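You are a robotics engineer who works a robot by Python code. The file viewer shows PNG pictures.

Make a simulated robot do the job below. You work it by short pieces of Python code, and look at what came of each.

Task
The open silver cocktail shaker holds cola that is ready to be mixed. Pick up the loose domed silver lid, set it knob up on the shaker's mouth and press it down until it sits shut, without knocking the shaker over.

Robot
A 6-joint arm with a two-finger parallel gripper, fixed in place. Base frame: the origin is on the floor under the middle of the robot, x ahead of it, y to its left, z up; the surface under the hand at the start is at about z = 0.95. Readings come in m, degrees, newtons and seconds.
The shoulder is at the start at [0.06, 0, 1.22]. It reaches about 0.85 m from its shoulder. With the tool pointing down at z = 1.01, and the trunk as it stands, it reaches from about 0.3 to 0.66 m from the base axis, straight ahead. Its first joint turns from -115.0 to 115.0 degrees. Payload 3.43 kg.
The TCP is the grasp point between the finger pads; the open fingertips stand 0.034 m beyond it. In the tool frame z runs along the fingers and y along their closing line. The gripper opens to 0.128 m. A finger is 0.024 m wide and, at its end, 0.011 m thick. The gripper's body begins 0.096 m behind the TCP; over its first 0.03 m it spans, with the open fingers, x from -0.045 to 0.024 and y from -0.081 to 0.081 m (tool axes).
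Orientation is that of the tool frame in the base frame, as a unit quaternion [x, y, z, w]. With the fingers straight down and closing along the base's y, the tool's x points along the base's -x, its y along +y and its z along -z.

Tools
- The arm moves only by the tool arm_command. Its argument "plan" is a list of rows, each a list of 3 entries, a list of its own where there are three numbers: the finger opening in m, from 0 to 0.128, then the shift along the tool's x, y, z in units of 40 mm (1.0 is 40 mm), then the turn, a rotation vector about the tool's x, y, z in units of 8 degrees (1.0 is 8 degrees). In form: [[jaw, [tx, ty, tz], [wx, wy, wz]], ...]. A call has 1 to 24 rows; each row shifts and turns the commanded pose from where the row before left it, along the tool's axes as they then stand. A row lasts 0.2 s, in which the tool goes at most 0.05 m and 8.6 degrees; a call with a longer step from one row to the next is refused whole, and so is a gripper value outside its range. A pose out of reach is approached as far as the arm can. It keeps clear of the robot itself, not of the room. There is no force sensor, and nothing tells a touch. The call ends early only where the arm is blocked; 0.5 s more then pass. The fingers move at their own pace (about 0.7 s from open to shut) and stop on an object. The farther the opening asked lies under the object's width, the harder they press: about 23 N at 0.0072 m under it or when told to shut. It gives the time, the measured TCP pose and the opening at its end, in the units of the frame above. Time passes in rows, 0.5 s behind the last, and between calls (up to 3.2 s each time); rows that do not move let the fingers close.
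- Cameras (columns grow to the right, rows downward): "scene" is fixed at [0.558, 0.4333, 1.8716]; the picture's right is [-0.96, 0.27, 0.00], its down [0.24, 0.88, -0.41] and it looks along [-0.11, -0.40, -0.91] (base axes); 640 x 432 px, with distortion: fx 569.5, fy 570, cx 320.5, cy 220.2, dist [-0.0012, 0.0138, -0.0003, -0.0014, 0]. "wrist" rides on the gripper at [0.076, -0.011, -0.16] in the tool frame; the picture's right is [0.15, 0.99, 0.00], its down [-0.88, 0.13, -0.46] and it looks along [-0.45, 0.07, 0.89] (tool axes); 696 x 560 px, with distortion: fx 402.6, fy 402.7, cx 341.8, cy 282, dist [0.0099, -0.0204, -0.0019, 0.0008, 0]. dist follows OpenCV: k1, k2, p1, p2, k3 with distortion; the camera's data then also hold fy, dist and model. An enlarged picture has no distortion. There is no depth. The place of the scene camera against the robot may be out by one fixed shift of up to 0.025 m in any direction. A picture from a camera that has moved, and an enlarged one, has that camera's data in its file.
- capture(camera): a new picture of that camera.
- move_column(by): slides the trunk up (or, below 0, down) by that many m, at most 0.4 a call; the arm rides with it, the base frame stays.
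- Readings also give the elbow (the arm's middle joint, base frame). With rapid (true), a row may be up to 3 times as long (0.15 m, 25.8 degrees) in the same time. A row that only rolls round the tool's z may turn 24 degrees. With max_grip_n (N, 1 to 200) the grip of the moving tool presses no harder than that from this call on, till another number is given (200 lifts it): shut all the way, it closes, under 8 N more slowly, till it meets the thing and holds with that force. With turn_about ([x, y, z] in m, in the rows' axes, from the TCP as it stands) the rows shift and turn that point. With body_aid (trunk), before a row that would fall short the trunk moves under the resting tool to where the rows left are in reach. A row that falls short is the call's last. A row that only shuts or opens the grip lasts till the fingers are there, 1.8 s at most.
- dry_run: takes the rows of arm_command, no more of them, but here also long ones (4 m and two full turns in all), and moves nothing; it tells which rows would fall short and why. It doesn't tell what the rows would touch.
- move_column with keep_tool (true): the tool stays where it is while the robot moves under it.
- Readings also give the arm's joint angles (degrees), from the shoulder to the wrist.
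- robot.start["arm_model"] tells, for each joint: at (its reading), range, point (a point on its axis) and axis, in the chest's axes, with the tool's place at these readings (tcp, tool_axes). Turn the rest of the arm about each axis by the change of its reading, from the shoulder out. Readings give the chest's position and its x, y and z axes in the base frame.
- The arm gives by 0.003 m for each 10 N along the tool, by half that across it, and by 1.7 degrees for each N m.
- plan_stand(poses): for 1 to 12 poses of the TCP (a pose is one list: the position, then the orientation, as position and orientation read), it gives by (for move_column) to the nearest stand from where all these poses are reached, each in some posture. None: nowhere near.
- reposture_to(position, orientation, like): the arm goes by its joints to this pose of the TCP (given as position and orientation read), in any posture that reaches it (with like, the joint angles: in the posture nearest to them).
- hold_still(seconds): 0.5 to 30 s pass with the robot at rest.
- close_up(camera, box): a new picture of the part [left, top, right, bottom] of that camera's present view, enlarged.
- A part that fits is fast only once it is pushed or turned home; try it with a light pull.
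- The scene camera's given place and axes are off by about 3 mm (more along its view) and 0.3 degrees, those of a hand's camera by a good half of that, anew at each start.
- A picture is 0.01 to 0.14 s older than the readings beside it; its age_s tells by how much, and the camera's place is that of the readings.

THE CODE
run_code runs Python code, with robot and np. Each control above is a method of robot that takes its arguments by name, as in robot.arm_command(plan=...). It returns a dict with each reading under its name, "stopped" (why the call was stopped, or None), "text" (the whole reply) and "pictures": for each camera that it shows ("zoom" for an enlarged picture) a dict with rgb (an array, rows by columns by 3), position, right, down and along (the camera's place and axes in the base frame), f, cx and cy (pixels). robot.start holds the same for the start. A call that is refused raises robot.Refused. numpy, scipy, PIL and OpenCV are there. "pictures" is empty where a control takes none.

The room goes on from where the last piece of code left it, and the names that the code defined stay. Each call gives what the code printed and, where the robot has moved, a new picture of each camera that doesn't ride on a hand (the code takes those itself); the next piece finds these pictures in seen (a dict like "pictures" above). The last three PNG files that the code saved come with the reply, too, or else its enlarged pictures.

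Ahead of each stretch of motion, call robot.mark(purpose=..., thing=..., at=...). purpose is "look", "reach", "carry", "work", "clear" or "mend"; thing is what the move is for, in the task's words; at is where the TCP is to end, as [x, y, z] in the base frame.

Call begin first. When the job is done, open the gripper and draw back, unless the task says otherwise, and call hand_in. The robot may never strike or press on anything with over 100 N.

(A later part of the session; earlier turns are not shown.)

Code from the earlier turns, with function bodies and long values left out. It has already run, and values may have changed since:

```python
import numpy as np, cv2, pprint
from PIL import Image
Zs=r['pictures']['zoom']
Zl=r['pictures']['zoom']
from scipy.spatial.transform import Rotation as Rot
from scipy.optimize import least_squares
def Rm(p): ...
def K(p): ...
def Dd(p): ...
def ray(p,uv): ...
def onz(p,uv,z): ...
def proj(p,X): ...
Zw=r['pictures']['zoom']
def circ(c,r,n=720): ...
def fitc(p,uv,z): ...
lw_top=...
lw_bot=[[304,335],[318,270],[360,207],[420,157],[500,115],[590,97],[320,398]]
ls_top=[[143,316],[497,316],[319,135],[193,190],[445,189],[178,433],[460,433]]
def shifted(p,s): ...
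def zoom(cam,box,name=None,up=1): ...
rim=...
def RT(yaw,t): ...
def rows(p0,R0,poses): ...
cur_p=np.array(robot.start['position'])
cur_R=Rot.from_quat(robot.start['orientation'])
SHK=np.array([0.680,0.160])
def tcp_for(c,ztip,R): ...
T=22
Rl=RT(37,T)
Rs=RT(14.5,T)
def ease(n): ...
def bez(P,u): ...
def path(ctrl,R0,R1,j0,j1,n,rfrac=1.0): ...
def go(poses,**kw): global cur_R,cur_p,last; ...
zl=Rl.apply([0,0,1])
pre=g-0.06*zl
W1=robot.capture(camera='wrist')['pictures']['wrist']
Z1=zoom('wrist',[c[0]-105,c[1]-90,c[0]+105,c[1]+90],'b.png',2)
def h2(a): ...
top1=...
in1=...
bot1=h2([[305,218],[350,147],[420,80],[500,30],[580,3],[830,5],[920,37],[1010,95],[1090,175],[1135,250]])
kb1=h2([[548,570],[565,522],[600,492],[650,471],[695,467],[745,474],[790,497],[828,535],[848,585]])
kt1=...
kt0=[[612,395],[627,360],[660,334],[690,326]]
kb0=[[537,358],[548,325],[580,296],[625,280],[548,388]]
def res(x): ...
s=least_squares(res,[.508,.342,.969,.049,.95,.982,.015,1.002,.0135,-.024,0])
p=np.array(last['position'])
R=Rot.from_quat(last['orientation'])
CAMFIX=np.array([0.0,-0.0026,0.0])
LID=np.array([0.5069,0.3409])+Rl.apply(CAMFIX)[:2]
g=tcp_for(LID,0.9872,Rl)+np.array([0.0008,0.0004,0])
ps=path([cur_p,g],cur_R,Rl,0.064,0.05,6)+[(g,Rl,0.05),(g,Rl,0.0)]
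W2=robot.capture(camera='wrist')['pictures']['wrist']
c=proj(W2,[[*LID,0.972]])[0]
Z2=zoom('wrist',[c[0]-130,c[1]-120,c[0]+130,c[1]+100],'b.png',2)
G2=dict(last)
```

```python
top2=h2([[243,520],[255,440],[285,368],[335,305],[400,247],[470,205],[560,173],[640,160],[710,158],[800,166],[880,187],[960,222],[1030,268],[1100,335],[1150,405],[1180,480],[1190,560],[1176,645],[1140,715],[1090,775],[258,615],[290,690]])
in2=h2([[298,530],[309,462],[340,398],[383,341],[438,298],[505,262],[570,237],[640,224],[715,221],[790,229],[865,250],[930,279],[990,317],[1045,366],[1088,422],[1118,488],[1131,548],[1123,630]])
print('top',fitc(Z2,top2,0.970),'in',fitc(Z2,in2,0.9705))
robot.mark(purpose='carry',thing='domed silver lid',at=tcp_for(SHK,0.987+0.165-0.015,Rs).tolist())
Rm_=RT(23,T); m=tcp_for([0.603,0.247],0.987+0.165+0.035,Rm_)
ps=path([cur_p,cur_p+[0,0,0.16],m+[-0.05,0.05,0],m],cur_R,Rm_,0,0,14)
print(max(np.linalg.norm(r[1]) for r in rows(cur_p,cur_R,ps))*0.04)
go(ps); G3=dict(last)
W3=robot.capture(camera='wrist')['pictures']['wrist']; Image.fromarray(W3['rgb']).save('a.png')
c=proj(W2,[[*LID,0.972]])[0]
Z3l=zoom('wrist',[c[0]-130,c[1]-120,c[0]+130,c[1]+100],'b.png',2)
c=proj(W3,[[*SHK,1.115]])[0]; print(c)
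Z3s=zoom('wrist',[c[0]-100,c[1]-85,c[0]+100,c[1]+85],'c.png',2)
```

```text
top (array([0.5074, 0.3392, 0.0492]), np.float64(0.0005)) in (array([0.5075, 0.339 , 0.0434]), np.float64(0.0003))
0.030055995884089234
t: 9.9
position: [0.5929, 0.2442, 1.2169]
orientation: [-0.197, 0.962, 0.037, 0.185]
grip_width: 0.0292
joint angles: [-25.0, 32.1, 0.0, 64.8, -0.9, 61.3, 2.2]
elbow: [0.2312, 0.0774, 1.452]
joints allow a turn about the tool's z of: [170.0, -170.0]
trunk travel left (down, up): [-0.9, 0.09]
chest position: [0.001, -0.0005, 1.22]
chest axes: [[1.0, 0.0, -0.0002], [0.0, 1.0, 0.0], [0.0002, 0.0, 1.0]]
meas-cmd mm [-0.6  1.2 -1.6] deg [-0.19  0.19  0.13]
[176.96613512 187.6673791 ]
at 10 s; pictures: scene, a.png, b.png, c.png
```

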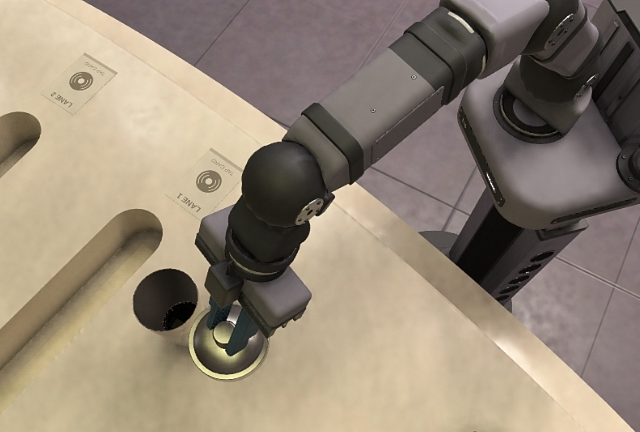

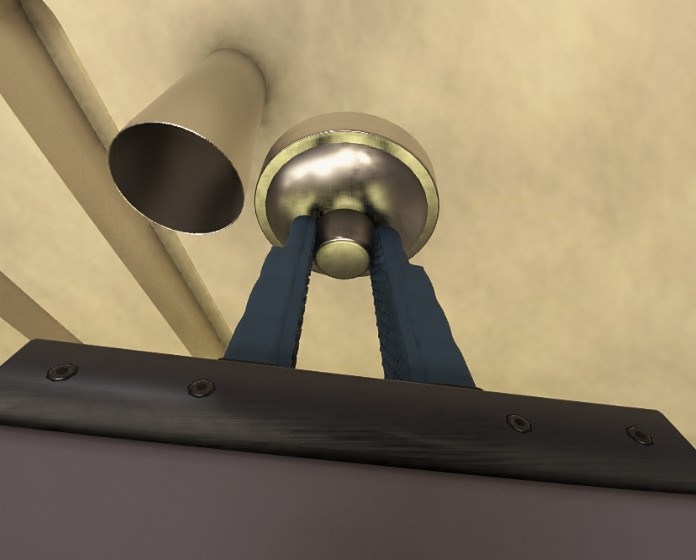

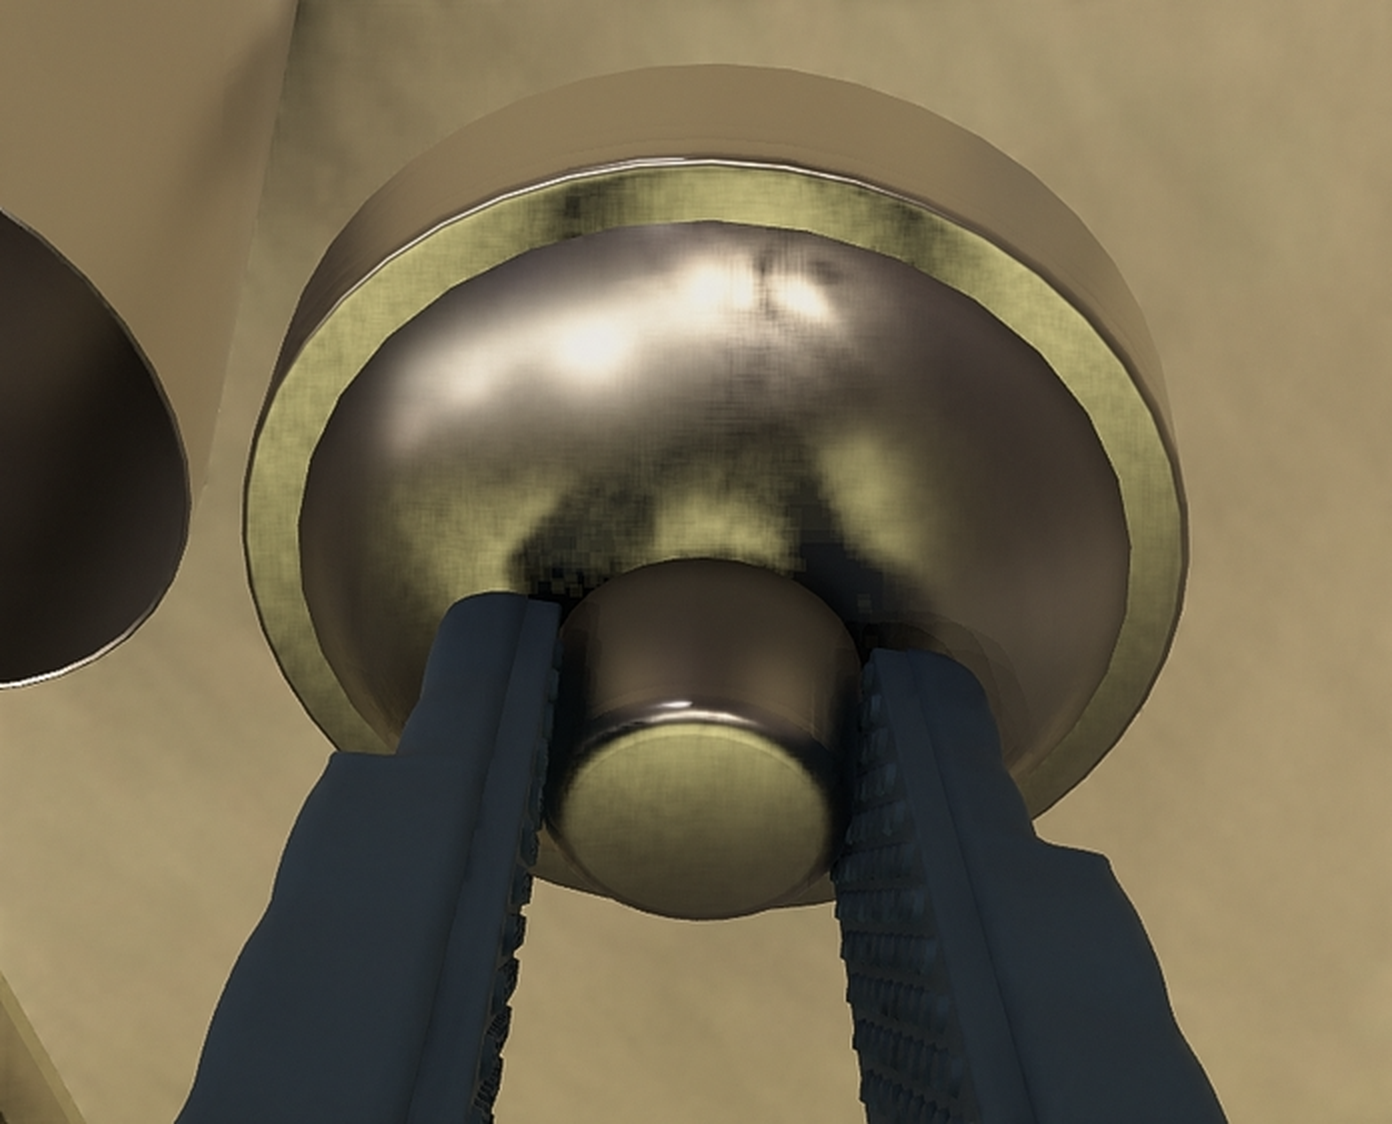

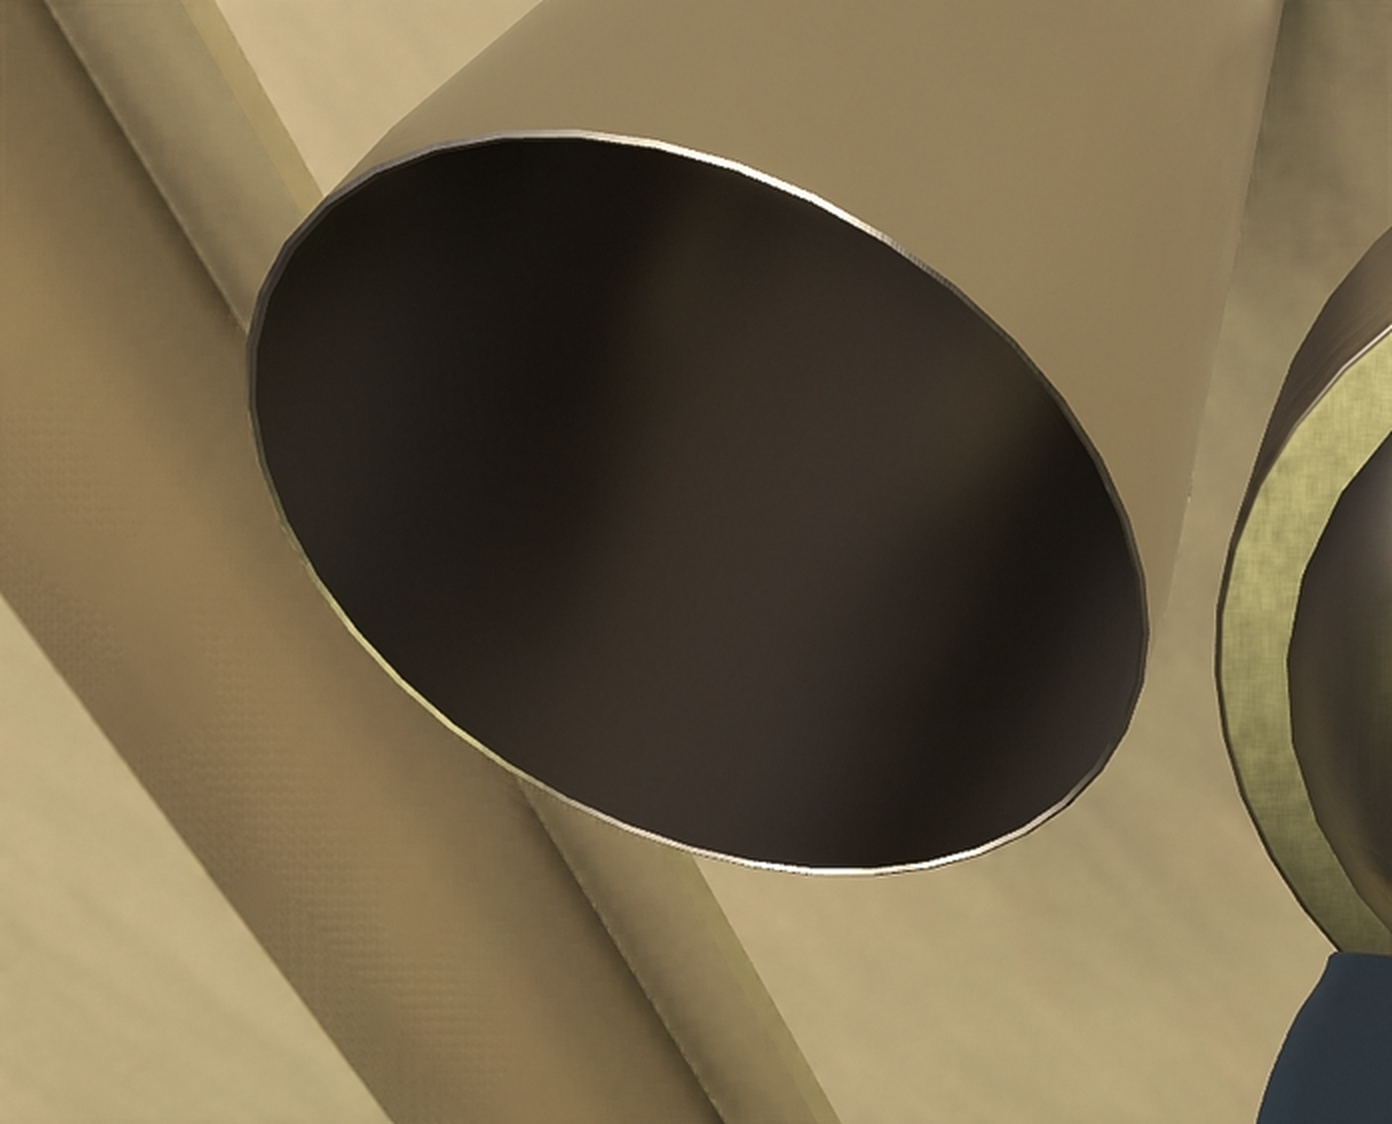

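```python
Z3c=zoom('scene',[122,255,282,390],'a.png',2); print({a:b for a,b in Z3c.items() if a!='rgb'})
from scipy.ndimage import map_coordinates
def edgepts(p,c,r,w=6,sign=0,n=120,mask=None):
    # strongest grey step along the radial normal, near the projected circle
    g=cv2.GaussianBlur(p['rgb'].astype(np.float32).mean(2),(0,0),0.7)
    U=proj(p,circ(c,r,n)); Tn=np.roll(U,-1,0)-np.roll(U,1,0); N=np.c_[Tn[:,1],-Tn[:,0]]; N/=np.linalg.norm(N,axis=1)[:,None]
    if ((U-U.mean(0))*N).sum()<0: N=-N
    s=np.arange(-w,w+.01,.1); out=[]
    for u,nn in zip(U,N):
        q=u+s[:,None]*nn
        if q.min()<1 or q[:,0].max()>g.shape[1]-2 or q[:,1].max()>g.shape[0]-2: continue
        v=np.gradient(map_coordinates(g,[q[:,1],q[:,0]],order=3)); v=np.abs(v) if sign==0 else sign*v
        out.append(q[v.argmax()])
    return np.array(out)
def fitr(p,uv,z):
    P=onz(p,uv,z)[:,:2]; f=lambda x: np.linalg.norm(P-x[:2],axis=1)-x[2]
    s=least_squares(f,[*P.mean(0),0.04],loss='cauchy',f_scale=0.0002); return s.x.round(4), np.median(np.abs(s.fun)).round(5)
rim3=h2([[247,380],[256,310],[283,248],[325,198],[380,165],[440,143],[500,132],[580,129],[660,139],[740,163],[820,198],[890,238],[960,288],[1030,357],[1090,437],[1130,520],[1148,600],[1146,680],[1122,750],[1075,803],[1010,843],[940,866],[860,877],[780,872],[700,858],[610,826],[520,783],[440,724],[360,645],[300,565],[262,470]])
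for z in (1.105,1.11,1.115,1.12,1.125): print(z,'wrist',fitc(Z3s,rim3,z),'scene',fitc(Zs,rim,z))
dz=G3['position'][2]-G2['position'][2]
for z in (0.968+dz,0.970+dz,0.972+dz): print(z,'lid',fitc(Z3l,top2,z),fitc(Z3l,in2,z+.0005))
```

```text
{'position': array([0.558 , 0.4333, 1.8716]), 'right': array([-0.9642,  0.2653,  0.    ]), 'down': array([ 0.2418,  0.8787, -0.4115]), 'along': array([-0.1092, -0.3967, -0.9114]), 'f': 1837.4, 'cx': 701.6, 'cy': -112.3, 'age_s': 0.118}
1.105 wrist (array([0.6866, 0.159 , 0.0468]), np.float64(0.0006)) scene (array([0.7059, 0.1582, 0.045 ]), np.float64(0.0005))
1.11 wrist (array([0.682 , 0.1595, 0.0458]), np.float64(0.0006)) scene (array([0.7049, 0.16  , 0.0447]), np.float64(0.0005))
1.115 wrist (array([0.6775, 0.16  , 0.0448]), np.float64(0.0006)) scene (array([0.704 , 0.1618, 0.0444]), np.float64(0.0005))
1.12 wrist (array([0.673 , 0.1605, 0.0438]), np.float64(0.0006)) scene (array([0.703 , 0.1636, 0.0441]), np.float64(0.0005))
1.125 wrist (array([0.6684, 0.1611, 0.0428]), np.float64(0.0006)) scene (array([0.7021, 0.1654, 0.0438]), np.float64(0.0005))
1.1665 lid (array([0.6001, 0.2489, 0.0495]), np.float64(0.0004)) (array([0.6   , 0.2488, 0.0436]), np.float64(0.0002))
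1.1685 lid (array([0.5986, 0.2482, 0.0489]), np.float64(0.0004)) (array([0.5986, 0.2481, 0.0431]), np.float64(0.0002))
1.1705 lid (array([0.5972, 0.2474, 0.0483]), np.float64(0.0004)) (array([0.5971, 0.2473, 0.0426]), np.float64(0.0002))
at 10 s; pictures: a.png
```

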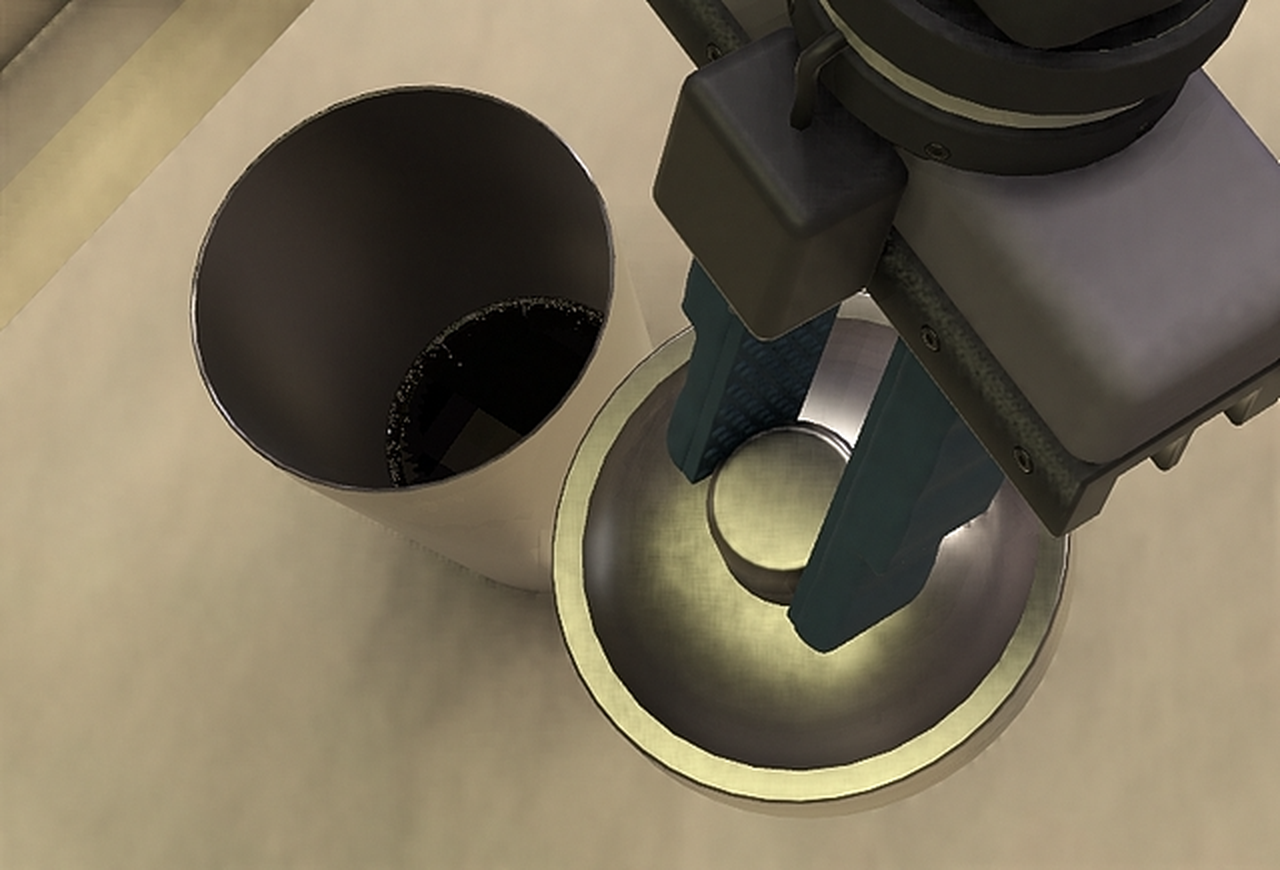

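```python
ltop3=h2([[552,555],[560,495],[585,435],[625,382],[680,333],[566,630],[600,695],[655,752],[720,788],[790,802],[860,795],[925,768],[990,715],[1040,648],[1065,580]])
lin3=h2([[583,550],[590,497],[615,440],[655,388],[598,630],[625,680],[670,727],[725,758],[790,770],[850,765],[910,740],[965,700],[1010,640],[1033,585]])
rims3=h2([[191,295],[202,240],[235,180],[290,128],[360,93],[430,84],[495,95],[550,126],[595,180],[614,250],[606,315],[575,385],[520,443],[450,480],[380,492],[310,482],[250,448],[208,385]])
zl_=0.970+dz
print('lid scene',fitc(Z3c,ltop3,zl_),fitc(Z3c,lin3,zl_+.0005))
print('lid scene at rest',fitc(Zl,ls_top,0.970))
def res(x):
    lx,ly,lz,rl,ri,cx,cy,cz,rr,sx,sy,sz=x; o=[]
    def a(p,uv,c,z,r,w=1): o.extend(w*(np.linalg.norm(onz(p,uv,z)[:,:2]-c,axis=1)-r))
    Sc=shifted(Z3c,[sx,sy,sz])
    a(Z3l,top2,[lx,ly],lz,rl); a(Z3l,in2,[lx,ly],lz+.0005,ri); a(Sc,ltop3,[lx,ly],lz,rl); a(Sc,lin3,[lx,ly],lz+.0005,ri)
    a(Z3s,rim3,[cx,cy],cz,rr); a(Sc,rims3,[cx,cy],cz,rr)
    o.append(3*(rl-0.0492)); o.append(0.1*sz)
    return np.array(o)
s=least_squares(res,[.6,.248,1.168,.049,.043,.68,.16,1.115,.0445,-.026,-.002,0]); print(s.x.round(4),np.abs(s.fun).max(),s.fun.std()); X3=s.x
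for nm,G in (('G2',G2),('G3',G3)):
    R=Rot.from_quat(G['orientation']); z=R.apply([0,0,1]); y=R.apply([0,1,0]); print(nm,'tilt',np.degrees(np.arccos(-z[2])),'roll',np.degrees(np.arcsin(y[2])))
R3=Rot.from_quat(G3['orientation']); R2=Rot.from_quat(G2['orientation'])
lid_t=R3.inv().apply(X3[:3]-np.array(G3['position'])); print(lid_t, R2.inv().apply(np.array([.5074,.3391,.970])-np.array(G2['position'])))
up_t=R2.inv().apply([0,0,1]); print(R3.apply(up_t))
```

```text
lid scene (array([0.6255, 0.2515, 0.0494]), np.float64(0.0007)) (array([0.6256, 0.2516, 0.0437]), np.float64(0.0004))
lid scene at rest (array([0.5341, 0.3438, 0.0492]), np.float64(0.0001))
[ 0.5997  0.2488  1.1669  0.0492  0.0435  0.6773  0.16    1.1152  0.0447
 -0.0256 -0.0035 -0.0049] 0.0008224668687895828 0.00026084616653433614
G2 tilt 21.5400529482491 roll 0.10001107879460605
G3 tilt 21.7513059343037 roll -0.09753238628231287
[0.01105515 0.00163865 0.04941991] [0.0093795  0.00126671 0.04833415]
[-0.00474515  0.0017224   0.99998726]
at 10 s; pictures: none, as the robot has not moved
```

```python
lid_t=np.array([0.0105,0.0015,0.0490])
Rs=Rot.from_euler('z',14.5-37,degrees=True)*R2
RIM=np.array([0.6776,0.1598,1.1152])
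hov=np.array([RIM[0],RIM[1],RIM[2]+0.020+0.012])-Rs.apply(lid_t); print(hov)
robot.mark(purpose='carry',thing='domed silver lid',at=(hov-[0,0,0.02]).tolist())
ps=path([cur_p,np.r_[hov[:2],cur_p[2]],hov],cur_R,Rs,0,0,9,0.9)
go(ps); G4=dict(last)
W4=robot.capture(camera='wrist')['pictures']['wrist']; Image.fromarray(W4['rgb']).save('a.png')
Z4=zoom('wrist',[214,70,474,300],'b.png',2)
Z4c=zoom('scene',[105,255,225,350],'c.png',2)
```

```text
[0.67003092 0.15621503 1.19663033]
t: 12.0
position: [0.6686, 0.1557, 1.1972]
orientation: [-0.125, 0.974, 0.023, 0.186]
grip_width: 0.0292
joint angles: [-14.2, 43.9, 0.0, 48.9, 0.1, 65.6, -0.4]
elbow: [0.284, 0.0569, 1.4097]
joints allow a turn about the tool's z of: [170.0, -170.0]
trunk travel left (down, up): [-0.9, 0.09]
chest position: [0.0009, -0.0005, 1.22]
chest axes: [[1.0, 0.0, -0.0001], [0.0, 1.0, 0.0], [0.0001, 0.0, 1.0]]
meas-cmd mm [-1.4 -0.5  0.6] deg [-0.17 -0.12  0.18]
at 12 s; pictures: scene, a.png, b.png, c.png
```

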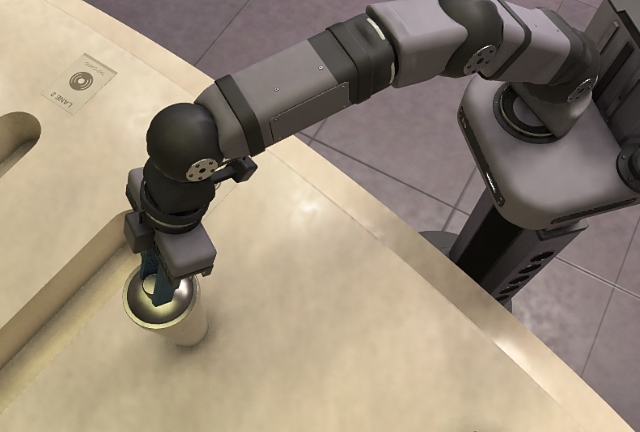

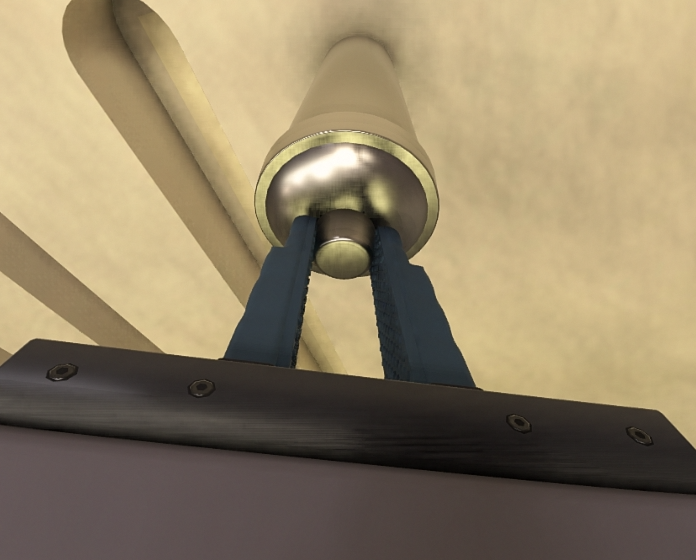

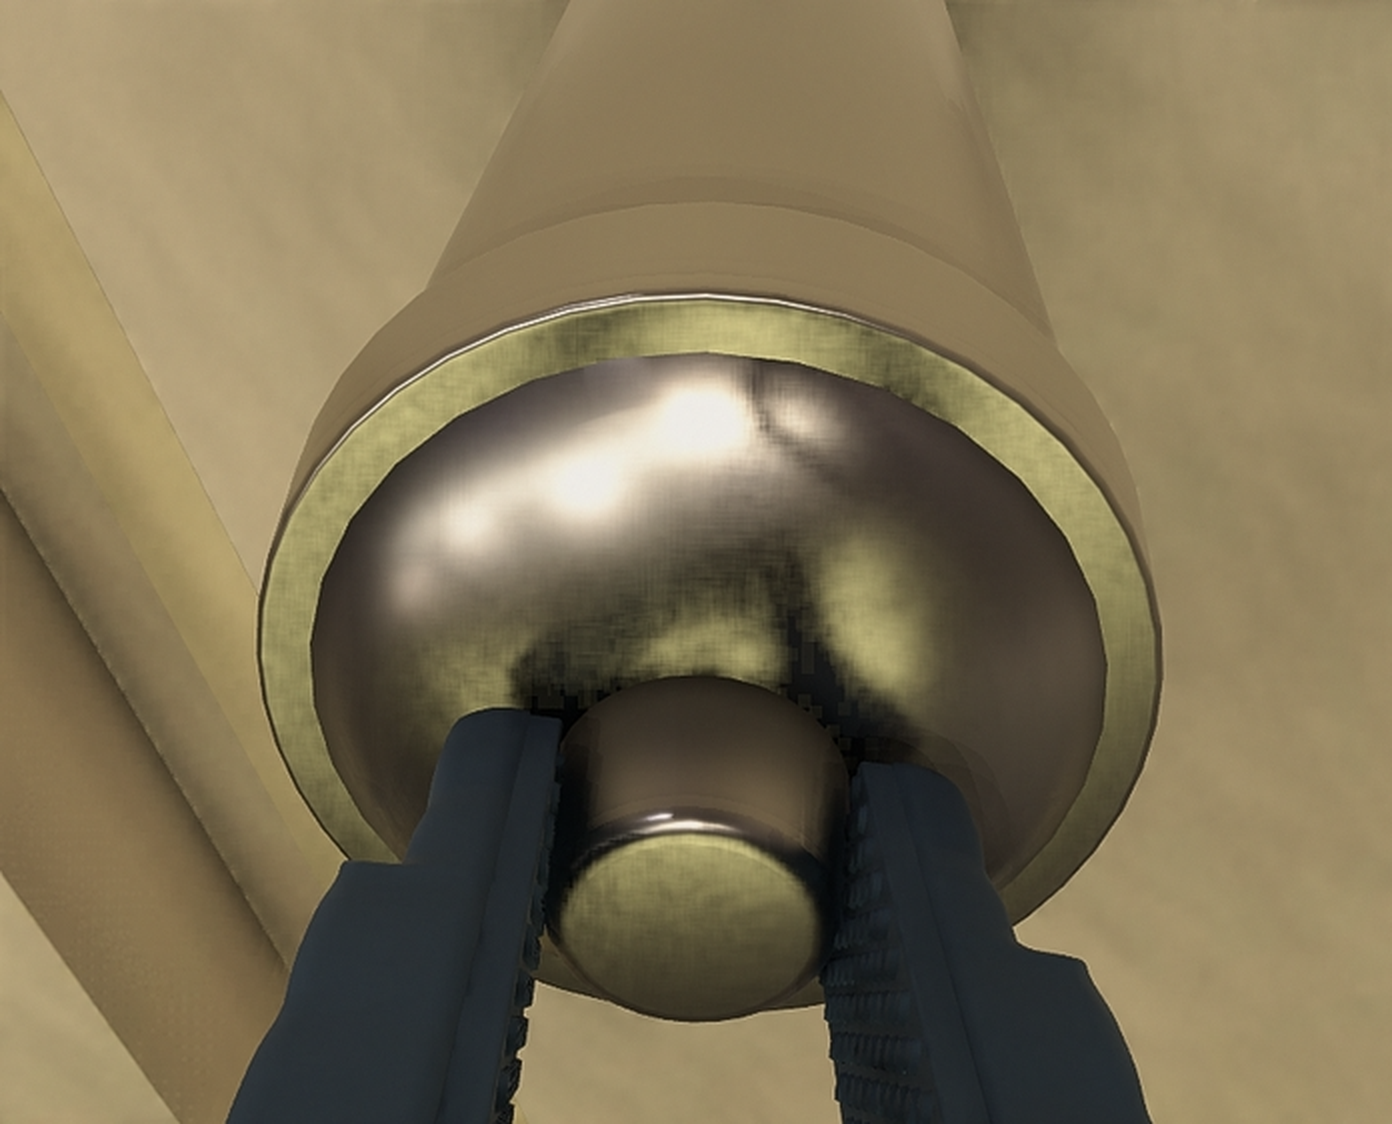

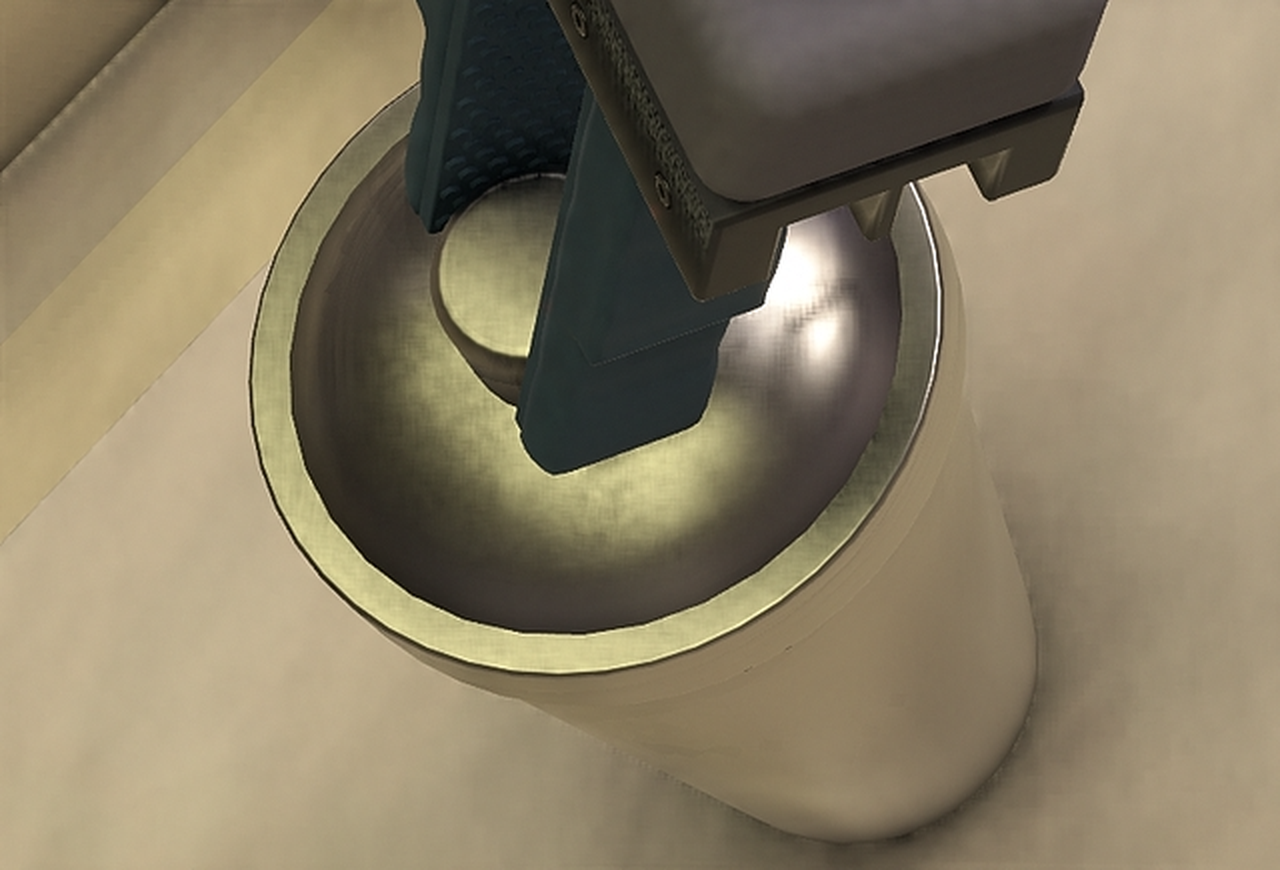

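```python
ltop4=h2([[249,385],[254,320],[275,255],[310,190],[360,130],[415,84],[262,465],[290,535],[335,595],[400,643],[470,668],[550,675],[630,668],[700,647],[770,611],[830,562],[885,497],[925,415],[942,335],[940,260],[922,195]])
lin4=h2([[290,380],[297,310],[320,245],[355,190],[400,140],[300,450],[330,515],[370,565],[430,607],[500,628],[570,634],[640,625],[710,600],[775,560],[830,500],[875,430],[898,350],[900,280]])
Sc=shifted(Z4c,X3[9:12]); zl4=X3[2]+G4['position'][2]-G3['position'][2]
print('zl',zl4,'lid',fitc(Sc,ltop4,zl4),fitc(Sc,lin4,zl4+.0005))
for zz in (1.1132,1.1152,1.1172): print('rim',zz,fitc(shifted(Z3c,X3[9:12]),rims3,zz),fitc(shifted(Zs,X3[9:12]),rim,zz))
R4=Rot.from_quat(G4['orientation']); print('lid by kin',np.array(G4['position'])+R4.apply(R3.inv().apply(X3[:3]-np.array(G3['position']))), R4.apply(up_t))
# shaker outline in the wrist view: distance of the rim centre axis from both tangent rays
def axd(p,uv,c):
    o=np.array(p['position']); out=[]
    for d in ray(p,uv):
        dd=d[:2]/np.linalg.norm(d[:2]); v=np.array(c)-o[:2]; t=(v@dd)/np.linalg.norm(d[:2]); out.append((round(float(dd[0]*v[1]-dd[1]*v[0]),4),round(float(o[2]+t*d[2]),4)))
    return out
print(axd(Z4,h2([[428,287],[500,140],[568,2]]),RIM[:2]),axd(Z4,h2([[1056,345],[1003,180],[945,2]]),RIM[:2]))
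top4=h2([[257,640],[266,560],[295,495],[345,432],[410,378],[480,336],[560,308],[640,294],[705,292],[790,299],[870,320],[950,355],[1015,398],[1080,462],[1125,527],[1153,595],[1164,660],[1153,745],[1118,825],[1070,880],[270,730],[300,800]])
print('lid wrist',fitc(Z4,top4,zl4))
im=Z4['rgb'].astype(np.float32); im=np.clip((im-im[:200].mean((0,1)))*4+128,0,255).astype(np.uint8); Image.fromarray(im).resize((1392,1124),Image.LANCZOS).save('a.png')
```

```text
zl 1.1471991818018237 lid (array([0.6759, 0.16  , 0.0493]), np.float64(0.0005)) (array([0.6759, 0.16  , 0.0434]), np.float64(0.0003))
rim 1.1132 (array([0.6778, 0.1591, 0.0446]), np.float64(0.0005)) (array([0.6778, 0.1594, 0.0442]), np.float64(0.0005))
rim 1.1152 (array([0.6774, 0.1598, 0.0445]), np.float64(0.0005)) (array([0.6774, 0.1601, 0.0441]), np.float64(0.0005))
rim 1.1172 (array([0.6771, 0.1605, 0.0444]), np.float64(0.0005)) (array([0.677 , 0.1608, 0.044 ]), np.float64(0.0005))
lid by kin [0.67587479 0.15920167 1.14717955] [-0.00205651  0.00302151  0.99999332]
[(0.0417, 1.0817), (0.0376, 1.0343), (0.0326, 0.9777)] [(-0.0418, 1.0851), (-0.0376, 1.0356), (-0.0314, 0.9652)]
lid wrist (array([0.6776, 0.1591, 0.049 ]), np.float64(0.0003))
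at 12 s; pictures: a.png
```

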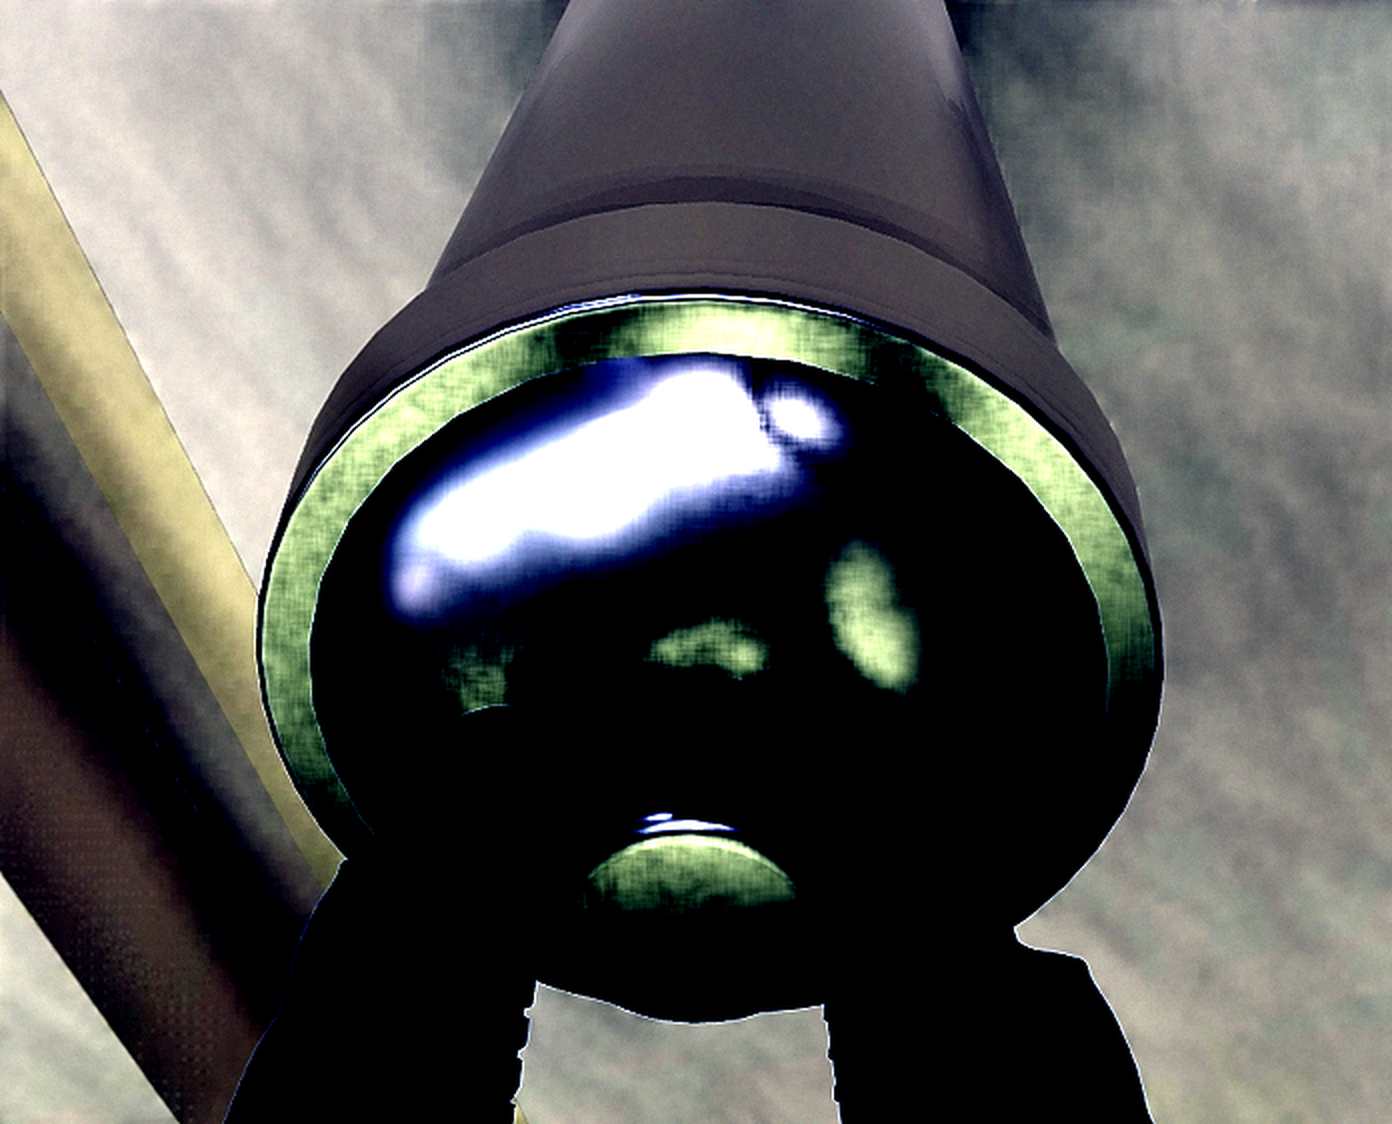

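```python
want=np.array(G4['position'])+[0.0014,0.0006,0]   # measured TCP xy at which the lid is centred
print(want)
tgt=cur_p+np.array([0.0008,0.0004,-0.014])
robot.mark(purpose='carry',thing='domed silver lid',at=tgt.tolist())
go(path([cur_p,np.r_[tgt[:2],cur_p[2]-0.004],tgt],cur_R,Rs,0,0,5)); G5=dict(last)
print('xy error mm',((np.array(G5['position'])-want)*1000).round(1))
Z5=zoom('wrist',[214,70,474,300],'b.png',2)
Z5c=zoom('scene',[105,255,225,350],'c.png',2)
def dif(a,b): 
    d=np.abs(a['rgb'].astype(float)-b['rgb']).mean(2); return np.clip(d*8,0,255).astype(np.uint8)
Image.fromarray(dif(Z5c,Z4c)).save('a.png')
```

```text
[0.67   0.1563 1.1972]
t: 13.3
position: [0.6713, 0.1569, 1.1829]
orientation: [-0.125, 0.974, 0.024, 0.186]
grip_width: 0.0292
joint angles: [-14.4, 44.5, 0.0, 50.3, 0.1, 63.6, -0.3]
elbow: [0.2873, 0.0593, 1.4068]
joints allow a turn about the tool's z of: [170.0, -170.0]
trunk travel left (down, up): [-0.9, 0.09]
chest position: [0.0008, -0.0006, 1.22]
chest axes: [[1.0, 0.0, 0.0], [0.0, 1.0, 0.0001], [0.0, -0.0001, 1.0]]
meas-cmd mm [0.5 0.3 0.3] deg [-0.06 -0.1   0.2 ]
xy error mm [  1.3   0.6 -14.3]
at 13 s; pictures: scene, b.png, c.png, a.png
```

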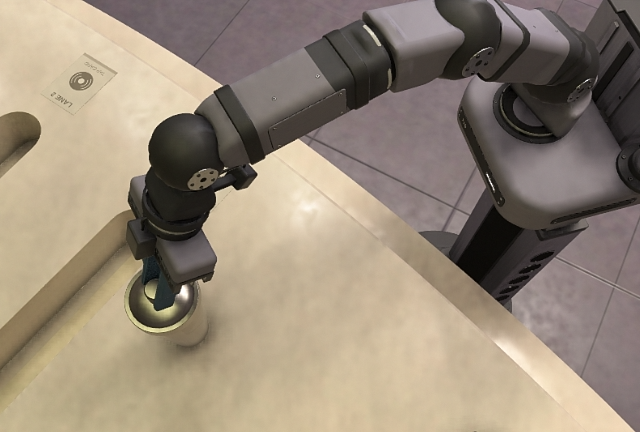

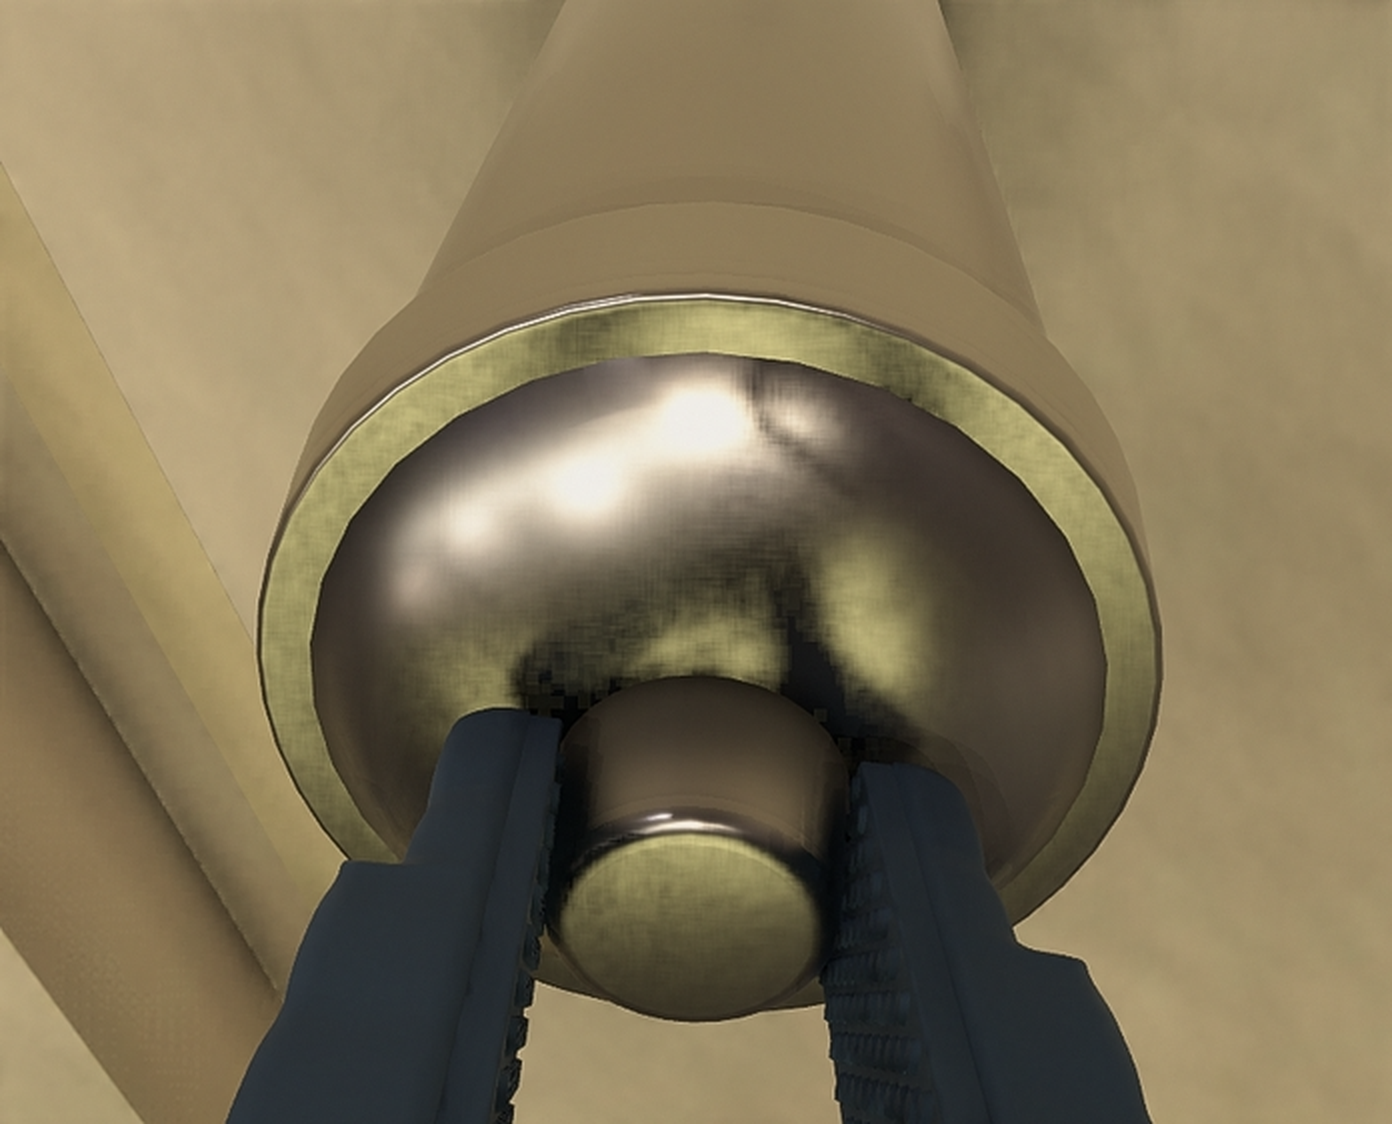

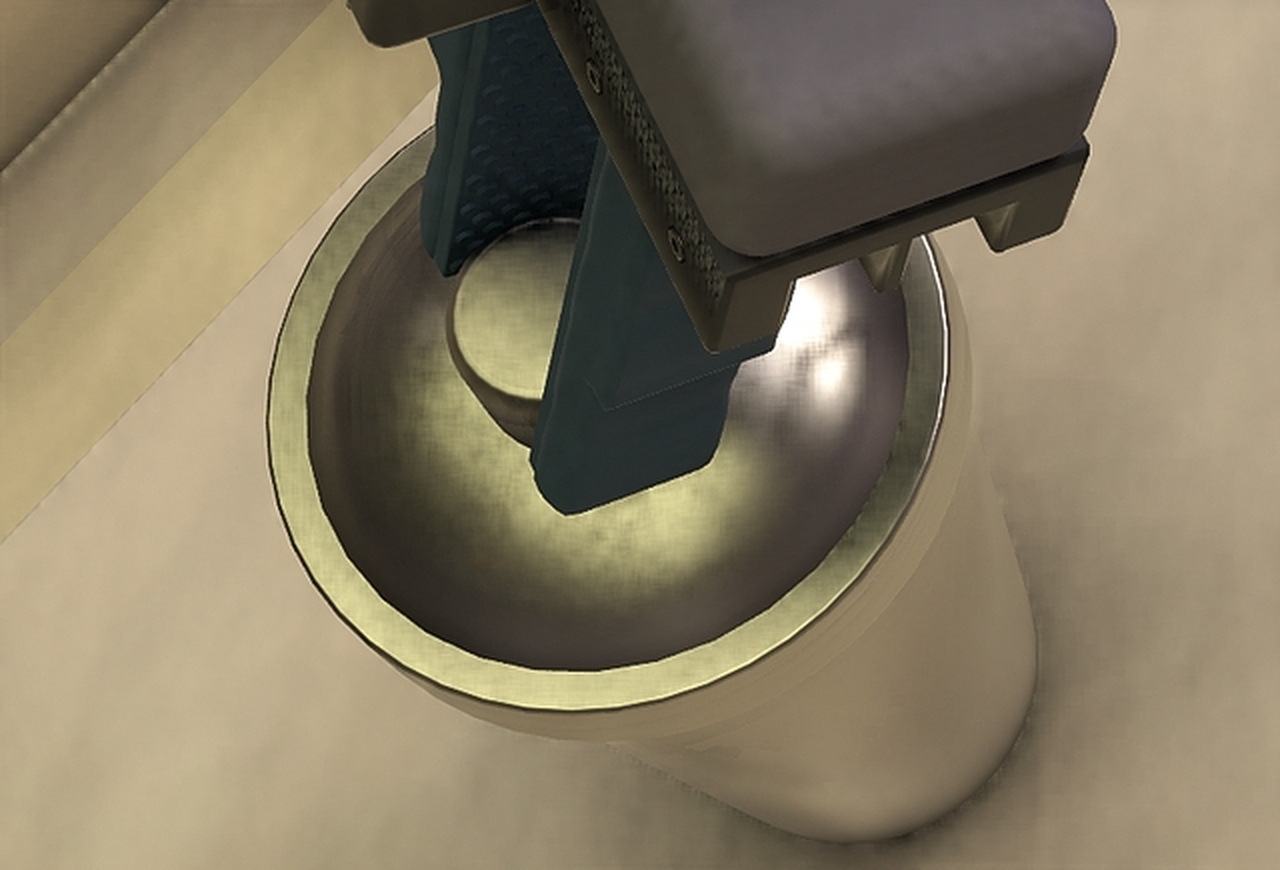

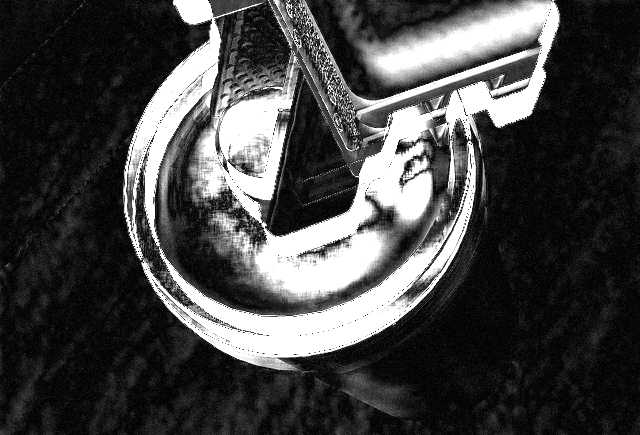

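```python
tgt=cur_p+np.array([-0.0011,-0.0004,-0.015])
robot.mark(purpose='carry',thing='domed silver lid',at=tgt.tolist())
go(path([cur_p,np.r_[tgt[:2],cur_p[2]-0.001],np.r_[tgt[:2],cur_p[2]-0.003],tgt],cur_R,Rs,0,0,6)); G6=dict(last)
print('xy error mm',((np.array(G6['position'])-want)*1000).round(1))
Z6=zoom('wrist',[214,70,474,300],'b.png',2)
Z6c=zoom('scene',[105,255,225,350],'c.png',2)
Image.fromarray(np.hstack([dif(Z6c,Z5c),dif(Z6,Z5)[100:535]])).save('a.png')
```

```text
t: 14.7
position: [0.6685, 0.1569, 1.1699]
orientation: [-0.125, 0.974, 0.024, 0.187]
grip_width: 0.0292
joint angles: [-14.4, 44.0, 0.0, 53.9, 0.1, 60.5, -0.2]
elbow: [0.2819, 0.0609, 1.41]
joints allow a turn about the tool's z of: [170.0, -170.0]
trunk travel left (down, up): [-0.9, 0.09]
chest position: [0.0008, -0.0006, 1.22]
chest axes: [[1.0, 0.0, 0.0], [0.0, 1.0, 0.0001], [0.0, -0.0001, 1.0]]
meas-cmd mm [-1.2  0.7  2.3] deg [-0.05 -0.22  0.2 ]
xy error mm [ -1.5   0.6 -27.3]
at 15 s; pictures: scene, b.png, c.png, a.png
```

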